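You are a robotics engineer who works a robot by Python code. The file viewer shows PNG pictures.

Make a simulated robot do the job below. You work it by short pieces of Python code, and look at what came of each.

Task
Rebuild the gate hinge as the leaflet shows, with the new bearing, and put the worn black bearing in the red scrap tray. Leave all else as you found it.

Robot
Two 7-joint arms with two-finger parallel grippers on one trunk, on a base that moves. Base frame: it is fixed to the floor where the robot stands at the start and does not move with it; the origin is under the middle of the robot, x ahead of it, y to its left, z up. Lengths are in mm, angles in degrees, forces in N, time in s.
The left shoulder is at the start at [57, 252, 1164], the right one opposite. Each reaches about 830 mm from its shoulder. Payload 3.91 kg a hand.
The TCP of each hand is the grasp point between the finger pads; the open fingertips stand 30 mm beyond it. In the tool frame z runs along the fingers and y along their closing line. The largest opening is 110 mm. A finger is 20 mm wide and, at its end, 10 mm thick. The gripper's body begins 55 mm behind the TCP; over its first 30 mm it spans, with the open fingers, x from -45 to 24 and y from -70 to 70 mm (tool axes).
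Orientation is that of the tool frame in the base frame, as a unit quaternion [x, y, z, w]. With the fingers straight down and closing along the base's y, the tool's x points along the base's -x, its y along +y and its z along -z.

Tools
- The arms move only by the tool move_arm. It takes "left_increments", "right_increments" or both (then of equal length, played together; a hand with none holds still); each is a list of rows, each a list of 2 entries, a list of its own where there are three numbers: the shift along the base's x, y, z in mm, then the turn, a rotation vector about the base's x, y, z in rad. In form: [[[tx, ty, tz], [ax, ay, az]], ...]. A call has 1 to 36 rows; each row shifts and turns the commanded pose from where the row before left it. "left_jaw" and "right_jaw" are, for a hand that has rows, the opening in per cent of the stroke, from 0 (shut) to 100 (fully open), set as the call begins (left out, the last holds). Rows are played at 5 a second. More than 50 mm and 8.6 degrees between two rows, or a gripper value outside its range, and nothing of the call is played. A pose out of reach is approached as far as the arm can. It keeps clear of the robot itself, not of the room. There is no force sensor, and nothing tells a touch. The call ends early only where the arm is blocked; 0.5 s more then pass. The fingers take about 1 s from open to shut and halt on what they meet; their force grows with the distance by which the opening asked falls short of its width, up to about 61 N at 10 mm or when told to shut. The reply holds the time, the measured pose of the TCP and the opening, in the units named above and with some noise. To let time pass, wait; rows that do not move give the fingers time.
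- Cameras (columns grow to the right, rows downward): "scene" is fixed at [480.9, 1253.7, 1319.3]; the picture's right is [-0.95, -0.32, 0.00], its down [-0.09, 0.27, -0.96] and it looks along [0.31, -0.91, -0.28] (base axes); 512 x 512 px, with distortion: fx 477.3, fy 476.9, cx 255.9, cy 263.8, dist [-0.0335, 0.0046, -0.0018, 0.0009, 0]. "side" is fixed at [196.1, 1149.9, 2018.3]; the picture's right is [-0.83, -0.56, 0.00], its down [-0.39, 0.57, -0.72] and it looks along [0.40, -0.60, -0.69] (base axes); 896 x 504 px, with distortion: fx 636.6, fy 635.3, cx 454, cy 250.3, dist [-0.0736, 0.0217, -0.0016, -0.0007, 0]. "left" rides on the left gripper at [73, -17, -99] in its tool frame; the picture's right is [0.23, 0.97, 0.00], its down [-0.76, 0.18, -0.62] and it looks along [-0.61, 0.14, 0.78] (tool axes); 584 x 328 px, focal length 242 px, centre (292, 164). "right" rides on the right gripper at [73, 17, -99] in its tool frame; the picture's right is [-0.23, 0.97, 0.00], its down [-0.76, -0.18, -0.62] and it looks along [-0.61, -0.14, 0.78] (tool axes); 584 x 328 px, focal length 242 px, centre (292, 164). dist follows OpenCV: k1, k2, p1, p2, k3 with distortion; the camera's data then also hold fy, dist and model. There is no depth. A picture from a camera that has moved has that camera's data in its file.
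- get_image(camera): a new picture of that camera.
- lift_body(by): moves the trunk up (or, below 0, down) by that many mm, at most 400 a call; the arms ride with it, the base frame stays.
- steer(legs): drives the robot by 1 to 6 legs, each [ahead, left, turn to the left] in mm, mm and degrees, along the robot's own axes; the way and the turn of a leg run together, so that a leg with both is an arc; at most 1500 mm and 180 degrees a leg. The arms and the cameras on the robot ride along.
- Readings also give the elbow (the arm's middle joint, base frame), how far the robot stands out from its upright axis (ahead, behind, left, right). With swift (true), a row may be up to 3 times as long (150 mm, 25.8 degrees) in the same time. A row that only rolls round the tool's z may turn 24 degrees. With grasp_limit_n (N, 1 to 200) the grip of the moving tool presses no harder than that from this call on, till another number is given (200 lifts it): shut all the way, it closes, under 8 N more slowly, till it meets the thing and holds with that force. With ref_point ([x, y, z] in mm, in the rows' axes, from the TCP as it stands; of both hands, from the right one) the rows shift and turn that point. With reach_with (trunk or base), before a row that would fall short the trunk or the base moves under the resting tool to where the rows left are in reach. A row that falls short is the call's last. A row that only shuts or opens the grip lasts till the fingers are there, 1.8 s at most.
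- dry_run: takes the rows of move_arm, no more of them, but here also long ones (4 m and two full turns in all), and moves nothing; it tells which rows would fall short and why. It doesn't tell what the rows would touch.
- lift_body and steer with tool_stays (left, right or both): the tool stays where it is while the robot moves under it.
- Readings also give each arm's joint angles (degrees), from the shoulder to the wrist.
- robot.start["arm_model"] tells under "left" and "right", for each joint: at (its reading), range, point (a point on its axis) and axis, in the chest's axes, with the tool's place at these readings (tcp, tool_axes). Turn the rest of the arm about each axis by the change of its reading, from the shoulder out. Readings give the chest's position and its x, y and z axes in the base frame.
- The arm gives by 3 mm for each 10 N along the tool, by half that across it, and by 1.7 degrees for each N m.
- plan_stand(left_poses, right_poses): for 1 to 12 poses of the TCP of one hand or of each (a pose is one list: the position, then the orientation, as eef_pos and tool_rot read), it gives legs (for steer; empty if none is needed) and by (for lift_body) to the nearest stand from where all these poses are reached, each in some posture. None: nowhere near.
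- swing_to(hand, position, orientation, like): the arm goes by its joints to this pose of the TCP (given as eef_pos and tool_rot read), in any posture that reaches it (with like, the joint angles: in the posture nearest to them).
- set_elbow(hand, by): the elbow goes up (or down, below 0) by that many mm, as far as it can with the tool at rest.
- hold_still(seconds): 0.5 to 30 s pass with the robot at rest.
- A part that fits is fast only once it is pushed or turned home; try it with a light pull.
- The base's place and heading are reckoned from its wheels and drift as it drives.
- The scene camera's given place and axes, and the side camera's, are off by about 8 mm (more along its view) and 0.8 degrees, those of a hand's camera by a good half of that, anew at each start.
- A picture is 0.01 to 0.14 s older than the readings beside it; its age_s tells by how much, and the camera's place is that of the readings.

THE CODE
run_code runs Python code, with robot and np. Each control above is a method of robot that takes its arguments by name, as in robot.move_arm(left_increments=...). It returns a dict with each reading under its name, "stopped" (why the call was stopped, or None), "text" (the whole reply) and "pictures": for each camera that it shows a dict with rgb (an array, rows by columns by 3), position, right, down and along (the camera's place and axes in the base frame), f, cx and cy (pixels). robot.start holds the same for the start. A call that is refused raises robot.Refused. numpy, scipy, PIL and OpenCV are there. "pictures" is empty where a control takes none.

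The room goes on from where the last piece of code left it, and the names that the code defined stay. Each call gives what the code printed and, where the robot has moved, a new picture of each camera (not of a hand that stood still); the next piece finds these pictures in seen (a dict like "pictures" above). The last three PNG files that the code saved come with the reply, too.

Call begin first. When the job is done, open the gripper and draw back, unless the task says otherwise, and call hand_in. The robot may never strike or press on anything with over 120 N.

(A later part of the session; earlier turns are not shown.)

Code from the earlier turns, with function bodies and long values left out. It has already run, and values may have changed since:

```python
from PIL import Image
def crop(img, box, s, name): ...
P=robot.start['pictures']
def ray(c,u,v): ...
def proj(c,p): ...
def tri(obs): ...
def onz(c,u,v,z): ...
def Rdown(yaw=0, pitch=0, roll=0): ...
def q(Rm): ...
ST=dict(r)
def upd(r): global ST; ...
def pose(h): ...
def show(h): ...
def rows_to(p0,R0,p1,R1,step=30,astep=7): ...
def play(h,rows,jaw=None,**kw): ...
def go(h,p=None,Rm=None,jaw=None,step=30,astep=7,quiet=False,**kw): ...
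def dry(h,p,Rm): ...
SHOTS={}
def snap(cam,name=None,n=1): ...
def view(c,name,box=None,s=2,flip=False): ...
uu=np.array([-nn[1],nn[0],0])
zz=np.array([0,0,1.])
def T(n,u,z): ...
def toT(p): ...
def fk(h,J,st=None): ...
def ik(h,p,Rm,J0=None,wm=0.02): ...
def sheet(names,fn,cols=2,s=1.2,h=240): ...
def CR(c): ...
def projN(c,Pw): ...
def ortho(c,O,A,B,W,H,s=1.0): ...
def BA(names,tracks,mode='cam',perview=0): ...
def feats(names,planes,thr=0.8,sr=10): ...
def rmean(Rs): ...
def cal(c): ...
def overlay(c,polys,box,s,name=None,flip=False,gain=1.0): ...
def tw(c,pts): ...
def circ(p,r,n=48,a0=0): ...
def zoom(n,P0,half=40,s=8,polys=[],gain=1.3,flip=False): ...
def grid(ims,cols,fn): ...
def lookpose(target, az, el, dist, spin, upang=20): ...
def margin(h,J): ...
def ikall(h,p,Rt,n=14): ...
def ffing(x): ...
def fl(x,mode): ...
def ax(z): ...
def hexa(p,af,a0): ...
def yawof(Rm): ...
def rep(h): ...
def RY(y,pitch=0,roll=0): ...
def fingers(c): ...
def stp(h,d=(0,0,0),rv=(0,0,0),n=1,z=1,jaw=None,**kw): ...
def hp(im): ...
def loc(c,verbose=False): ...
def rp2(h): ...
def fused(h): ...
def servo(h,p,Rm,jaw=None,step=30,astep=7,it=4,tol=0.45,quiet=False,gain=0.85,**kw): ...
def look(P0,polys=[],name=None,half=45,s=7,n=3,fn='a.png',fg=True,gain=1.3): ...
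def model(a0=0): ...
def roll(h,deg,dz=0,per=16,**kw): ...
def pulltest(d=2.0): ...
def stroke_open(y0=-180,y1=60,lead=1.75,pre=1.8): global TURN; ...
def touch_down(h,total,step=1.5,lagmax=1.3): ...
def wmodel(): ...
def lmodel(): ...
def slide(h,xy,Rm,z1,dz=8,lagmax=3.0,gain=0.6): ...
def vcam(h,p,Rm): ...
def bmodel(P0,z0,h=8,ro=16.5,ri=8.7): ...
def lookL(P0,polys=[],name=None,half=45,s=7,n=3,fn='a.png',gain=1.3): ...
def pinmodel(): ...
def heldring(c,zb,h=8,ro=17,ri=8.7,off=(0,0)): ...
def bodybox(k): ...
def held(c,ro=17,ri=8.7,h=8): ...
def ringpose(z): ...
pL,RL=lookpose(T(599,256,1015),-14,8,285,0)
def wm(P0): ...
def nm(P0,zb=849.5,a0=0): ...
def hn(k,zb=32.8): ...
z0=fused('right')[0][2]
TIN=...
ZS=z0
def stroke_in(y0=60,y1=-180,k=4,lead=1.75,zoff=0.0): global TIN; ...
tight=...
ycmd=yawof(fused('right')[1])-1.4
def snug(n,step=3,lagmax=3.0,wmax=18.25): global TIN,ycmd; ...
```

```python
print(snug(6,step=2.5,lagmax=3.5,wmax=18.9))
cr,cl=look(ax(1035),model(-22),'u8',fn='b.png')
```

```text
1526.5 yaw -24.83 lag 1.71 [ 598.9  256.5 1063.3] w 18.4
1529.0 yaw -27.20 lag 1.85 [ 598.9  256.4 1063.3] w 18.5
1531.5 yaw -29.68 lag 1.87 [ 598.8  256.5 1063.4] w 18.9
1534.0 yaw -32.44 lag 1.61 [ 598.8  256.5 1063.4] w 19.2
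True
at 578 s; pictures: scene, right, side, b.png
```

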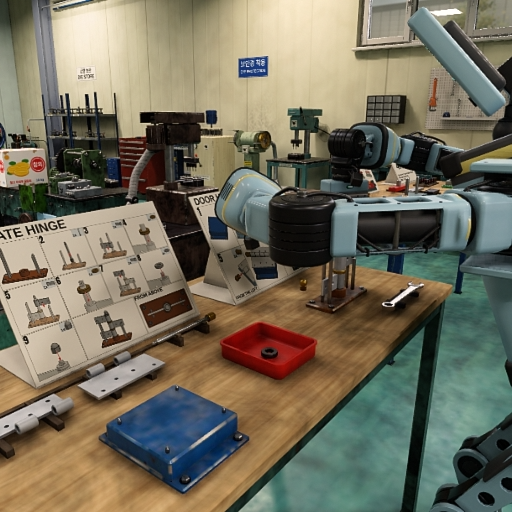

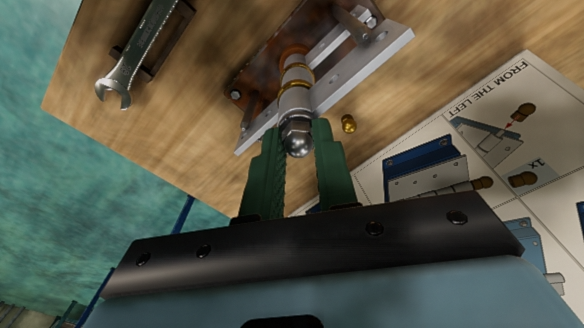

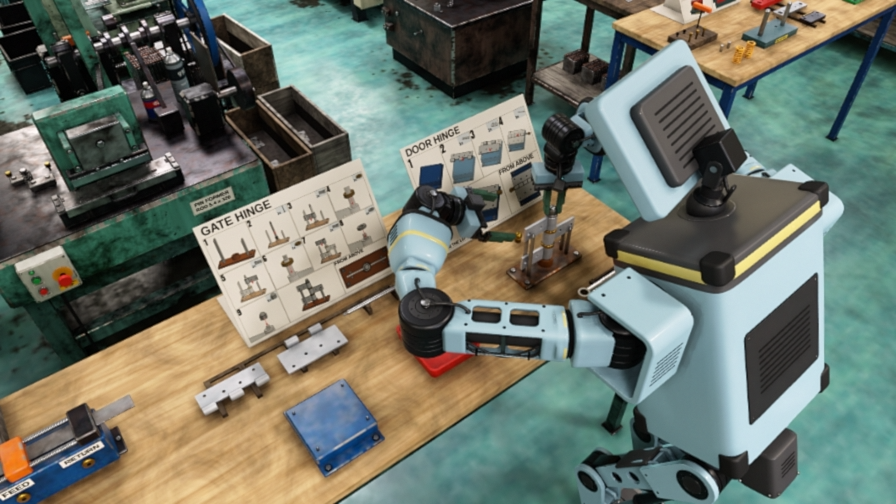

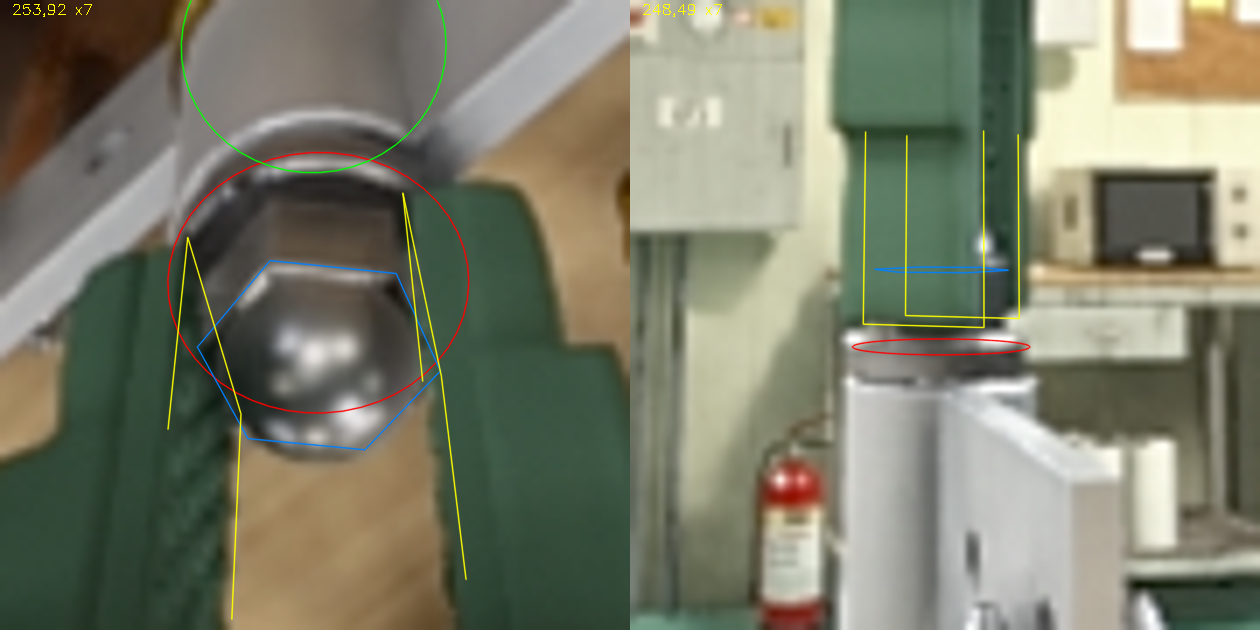

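```python
stp('right',jaw=40,z=4); stp('right',zz*30,n=4)
servo('right',ax(1091.6),RY(0),it=3)
cr,cl=look(ax(1030),model(-20),'z0',fn='b.png',fg=False)
c0=loc(SHOTS['n0r'])
grid([zoom(c0,ax(1015),50,6,[]),zoom(cr,ax(1015),50,6,[])],2,'a.png')
grid([zoom(cal(SHOTS['l6']),ax(1012),42,8,[],flip=True),zoom(cl,ax(1012),42,8,[],flip=True)],2,'c.png')
```

```text
right t 582.5 T [ 598.84  256.56 1091.7 ] yaw 0.24 tilt [ 0.15 -0.05] w 44.5 J [125  12 -82  92 -79  99 -99]
at 583 s; pictures: scene, right, side, b.png, a.png, c.png
```

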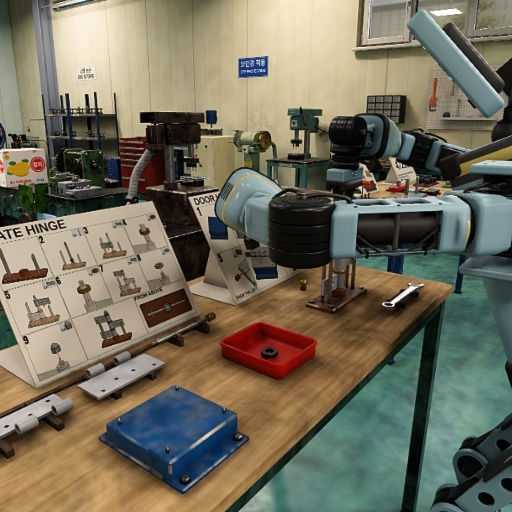

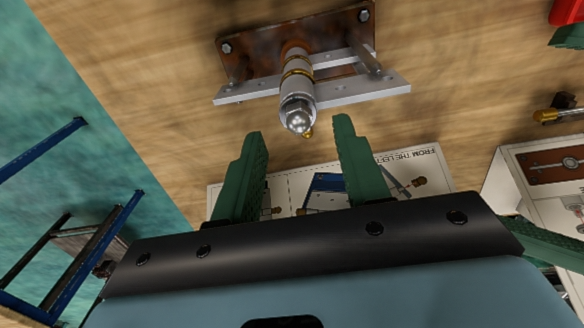

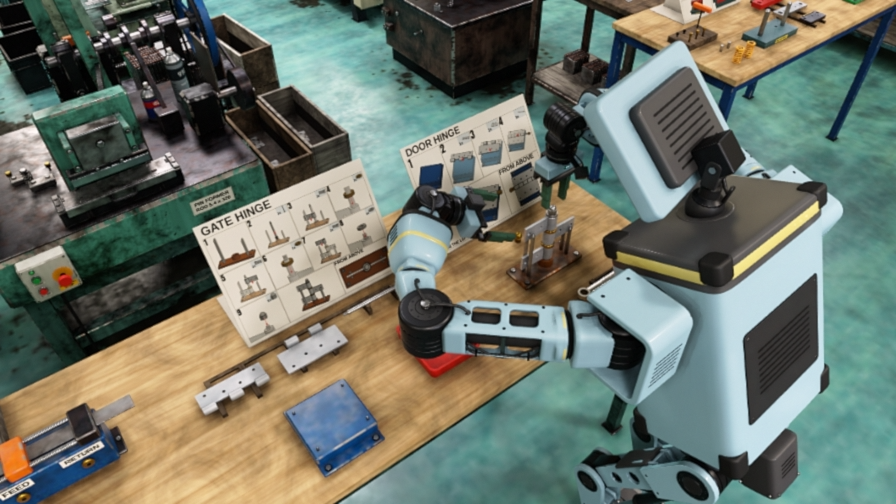

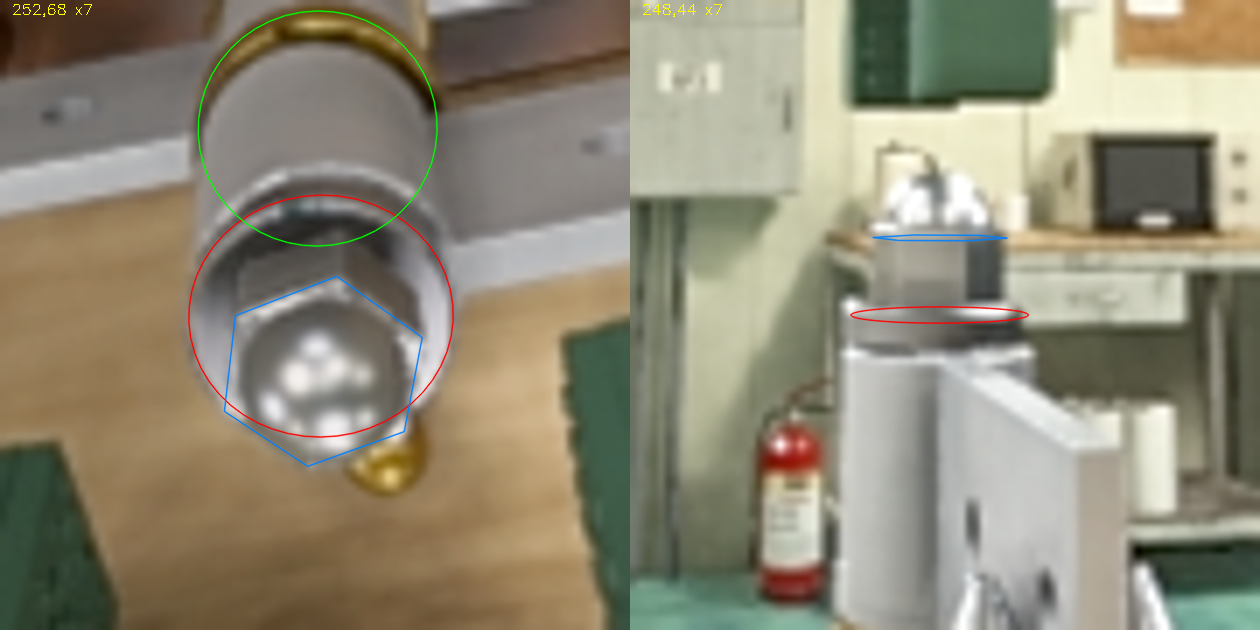

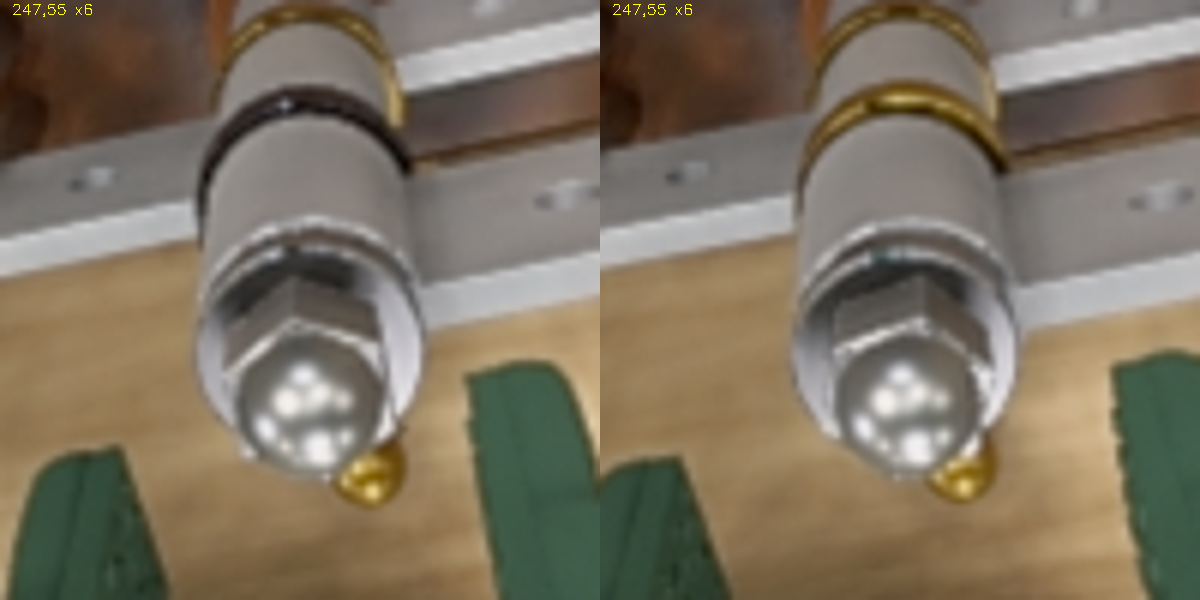

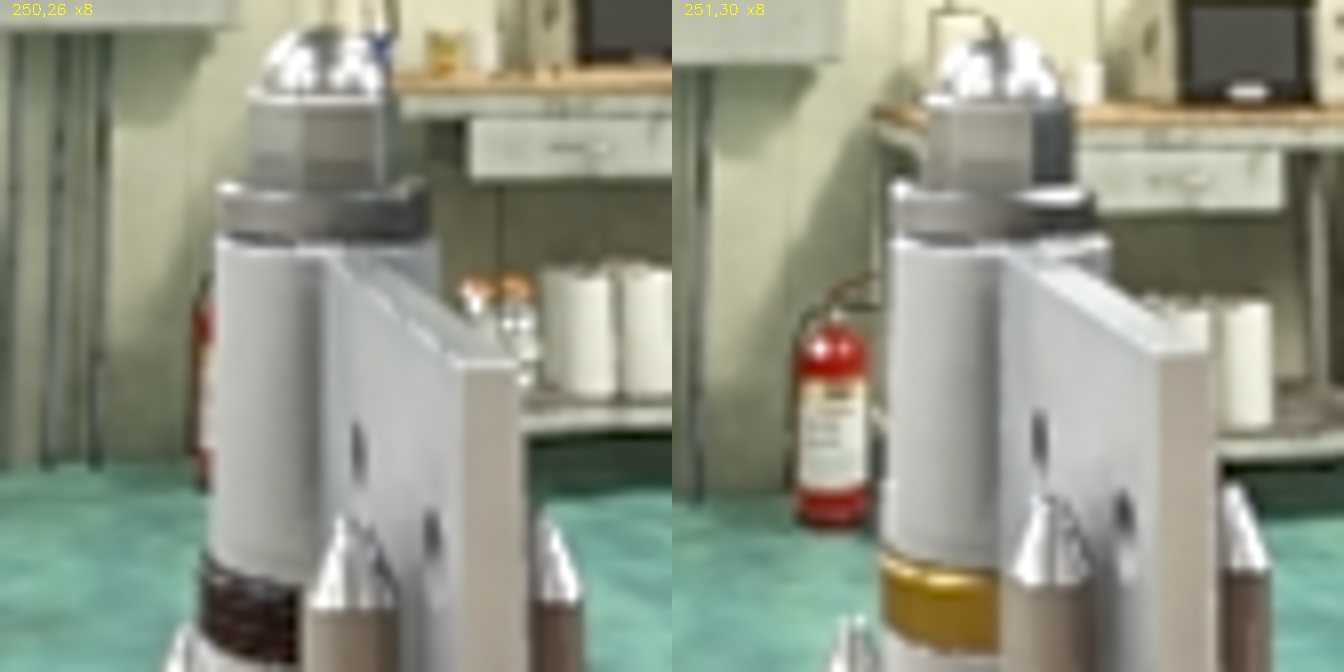

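```python
go('right',ax(1140),RY(0),step=20)
go('right',T(480,120,1220),RY(10),jaw=100,step=25)
go('left',pL+uu*80+zz*90,RL,step=25)
go('left',T(520,600,1260),RY(-130,10),jaw=100,step=25)
upd(robot.hold_still(seconds=2))
sc=snap('scene',n=3); sd=snap('side',n=3)
def pair(a,b,box,s,fn):
    A=Image.fromarray(a).crop(box); B_=Image.fromarray(b).crop(box); W,H=A.size
    im=Image.new('RGB',(W*s,H*s*2)); im.paste(A.resize((W*s,H*s),Image.LANCZOS),(0,0)); im.paste(B_.resize((W*s,H*s),Image.LANCZOS),(0,H*s)); im.save(fn)
pair(P['scene']['rgb'],sc['rgb'],(0,215,460,420),3,'a.png')
crop(sc['rgb'],(280,215,440,345),7,'b.png')
```

```text
right t 583.6 [ 648.2   61.7 1139.2] yaw -17.6 z [ 0.  0. -1.] w 44.5 J [ 130.   12.  -82.   88.  -74.  101. -101.]
right t 585.8 [ 495.   -33.1 1221.5] yaw -8.0 z [ 0.004 -0.002 -1.   ] w 109.8 J [ 145.   37.  -78.  116.  -53.  105. -104.]
left t 587.4 [ 757.3  272.2 1169.3] yaw -127.9 z [-0.474 -0.759 -0.446] w 109.3 J [119.  57. -82.  85. -27.  83.  94.]
left t 589.4 [ 680.5  413.7 1256.7] yaw -147.8 z [-0.141 -0.093 -0.986] w 109.3 J [ 163.   62. -103.  100.  -50.  115.   97.]
at 591 s; pictures: scene, right, left, side, a.png, b.png
```

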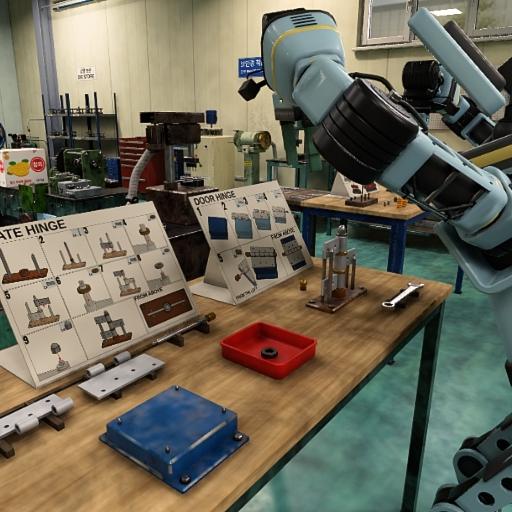

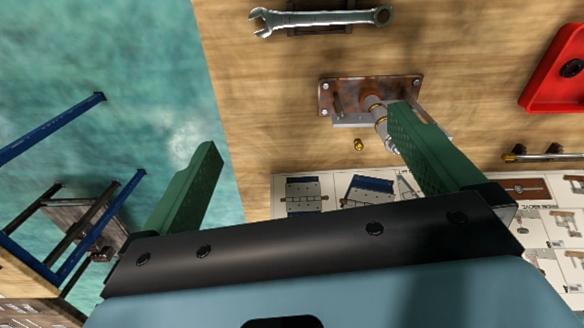

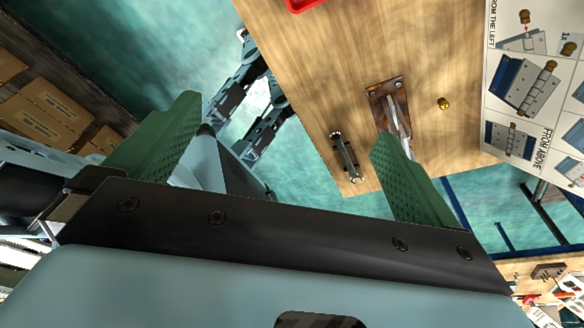

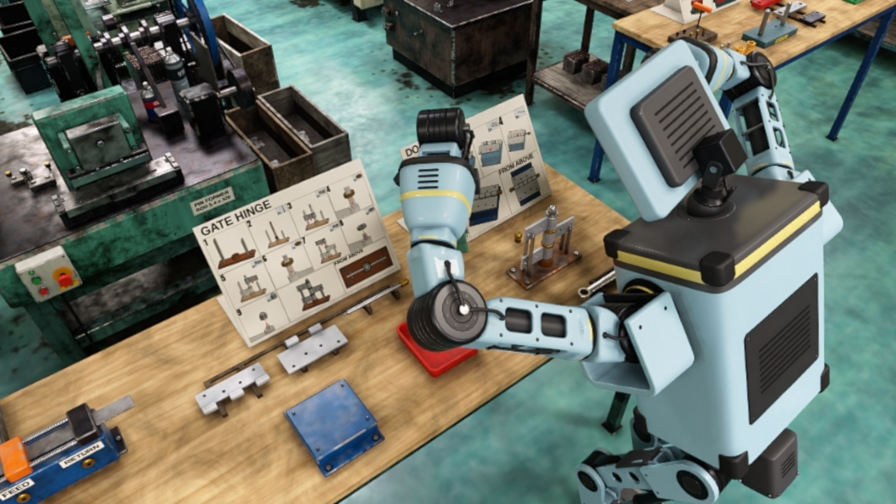

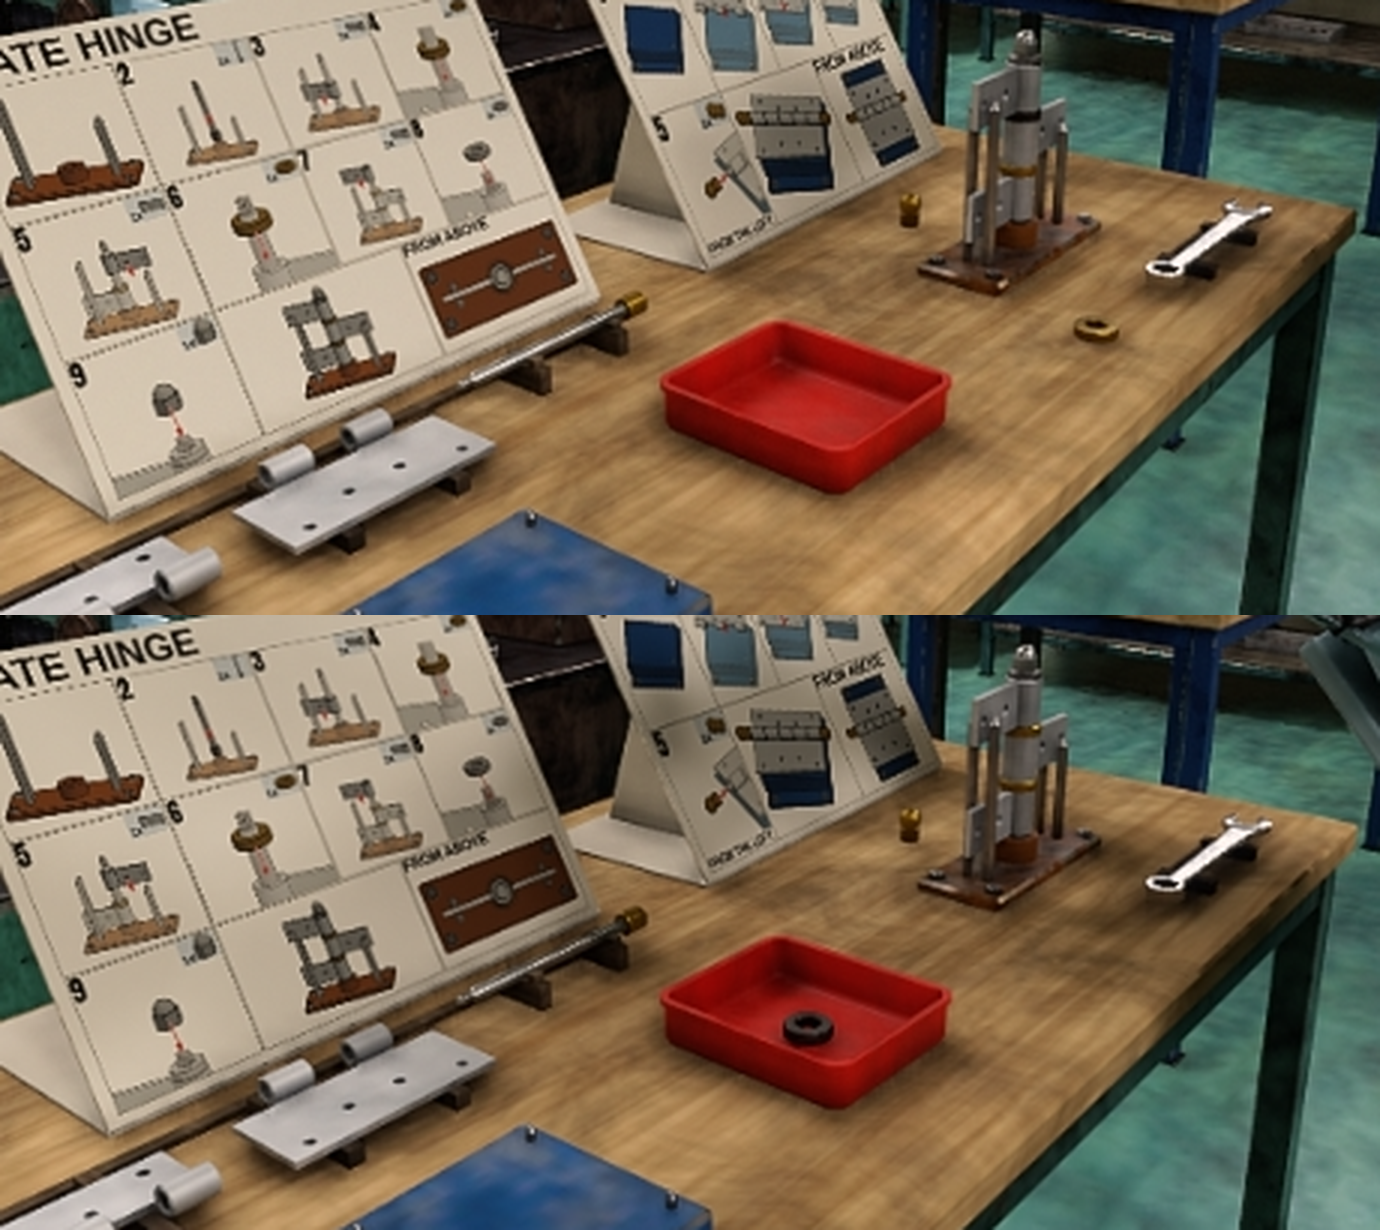

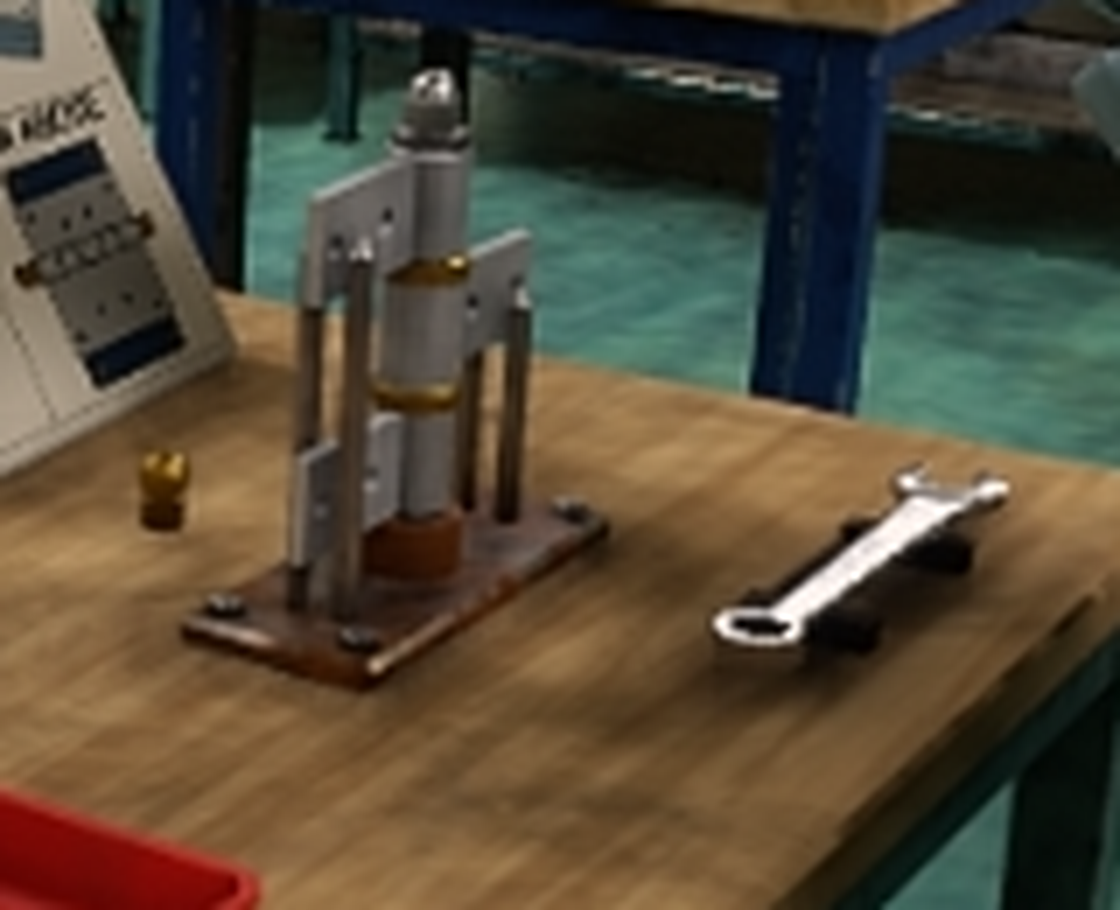

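Request:
hand_in()

```text
Handed in.
```

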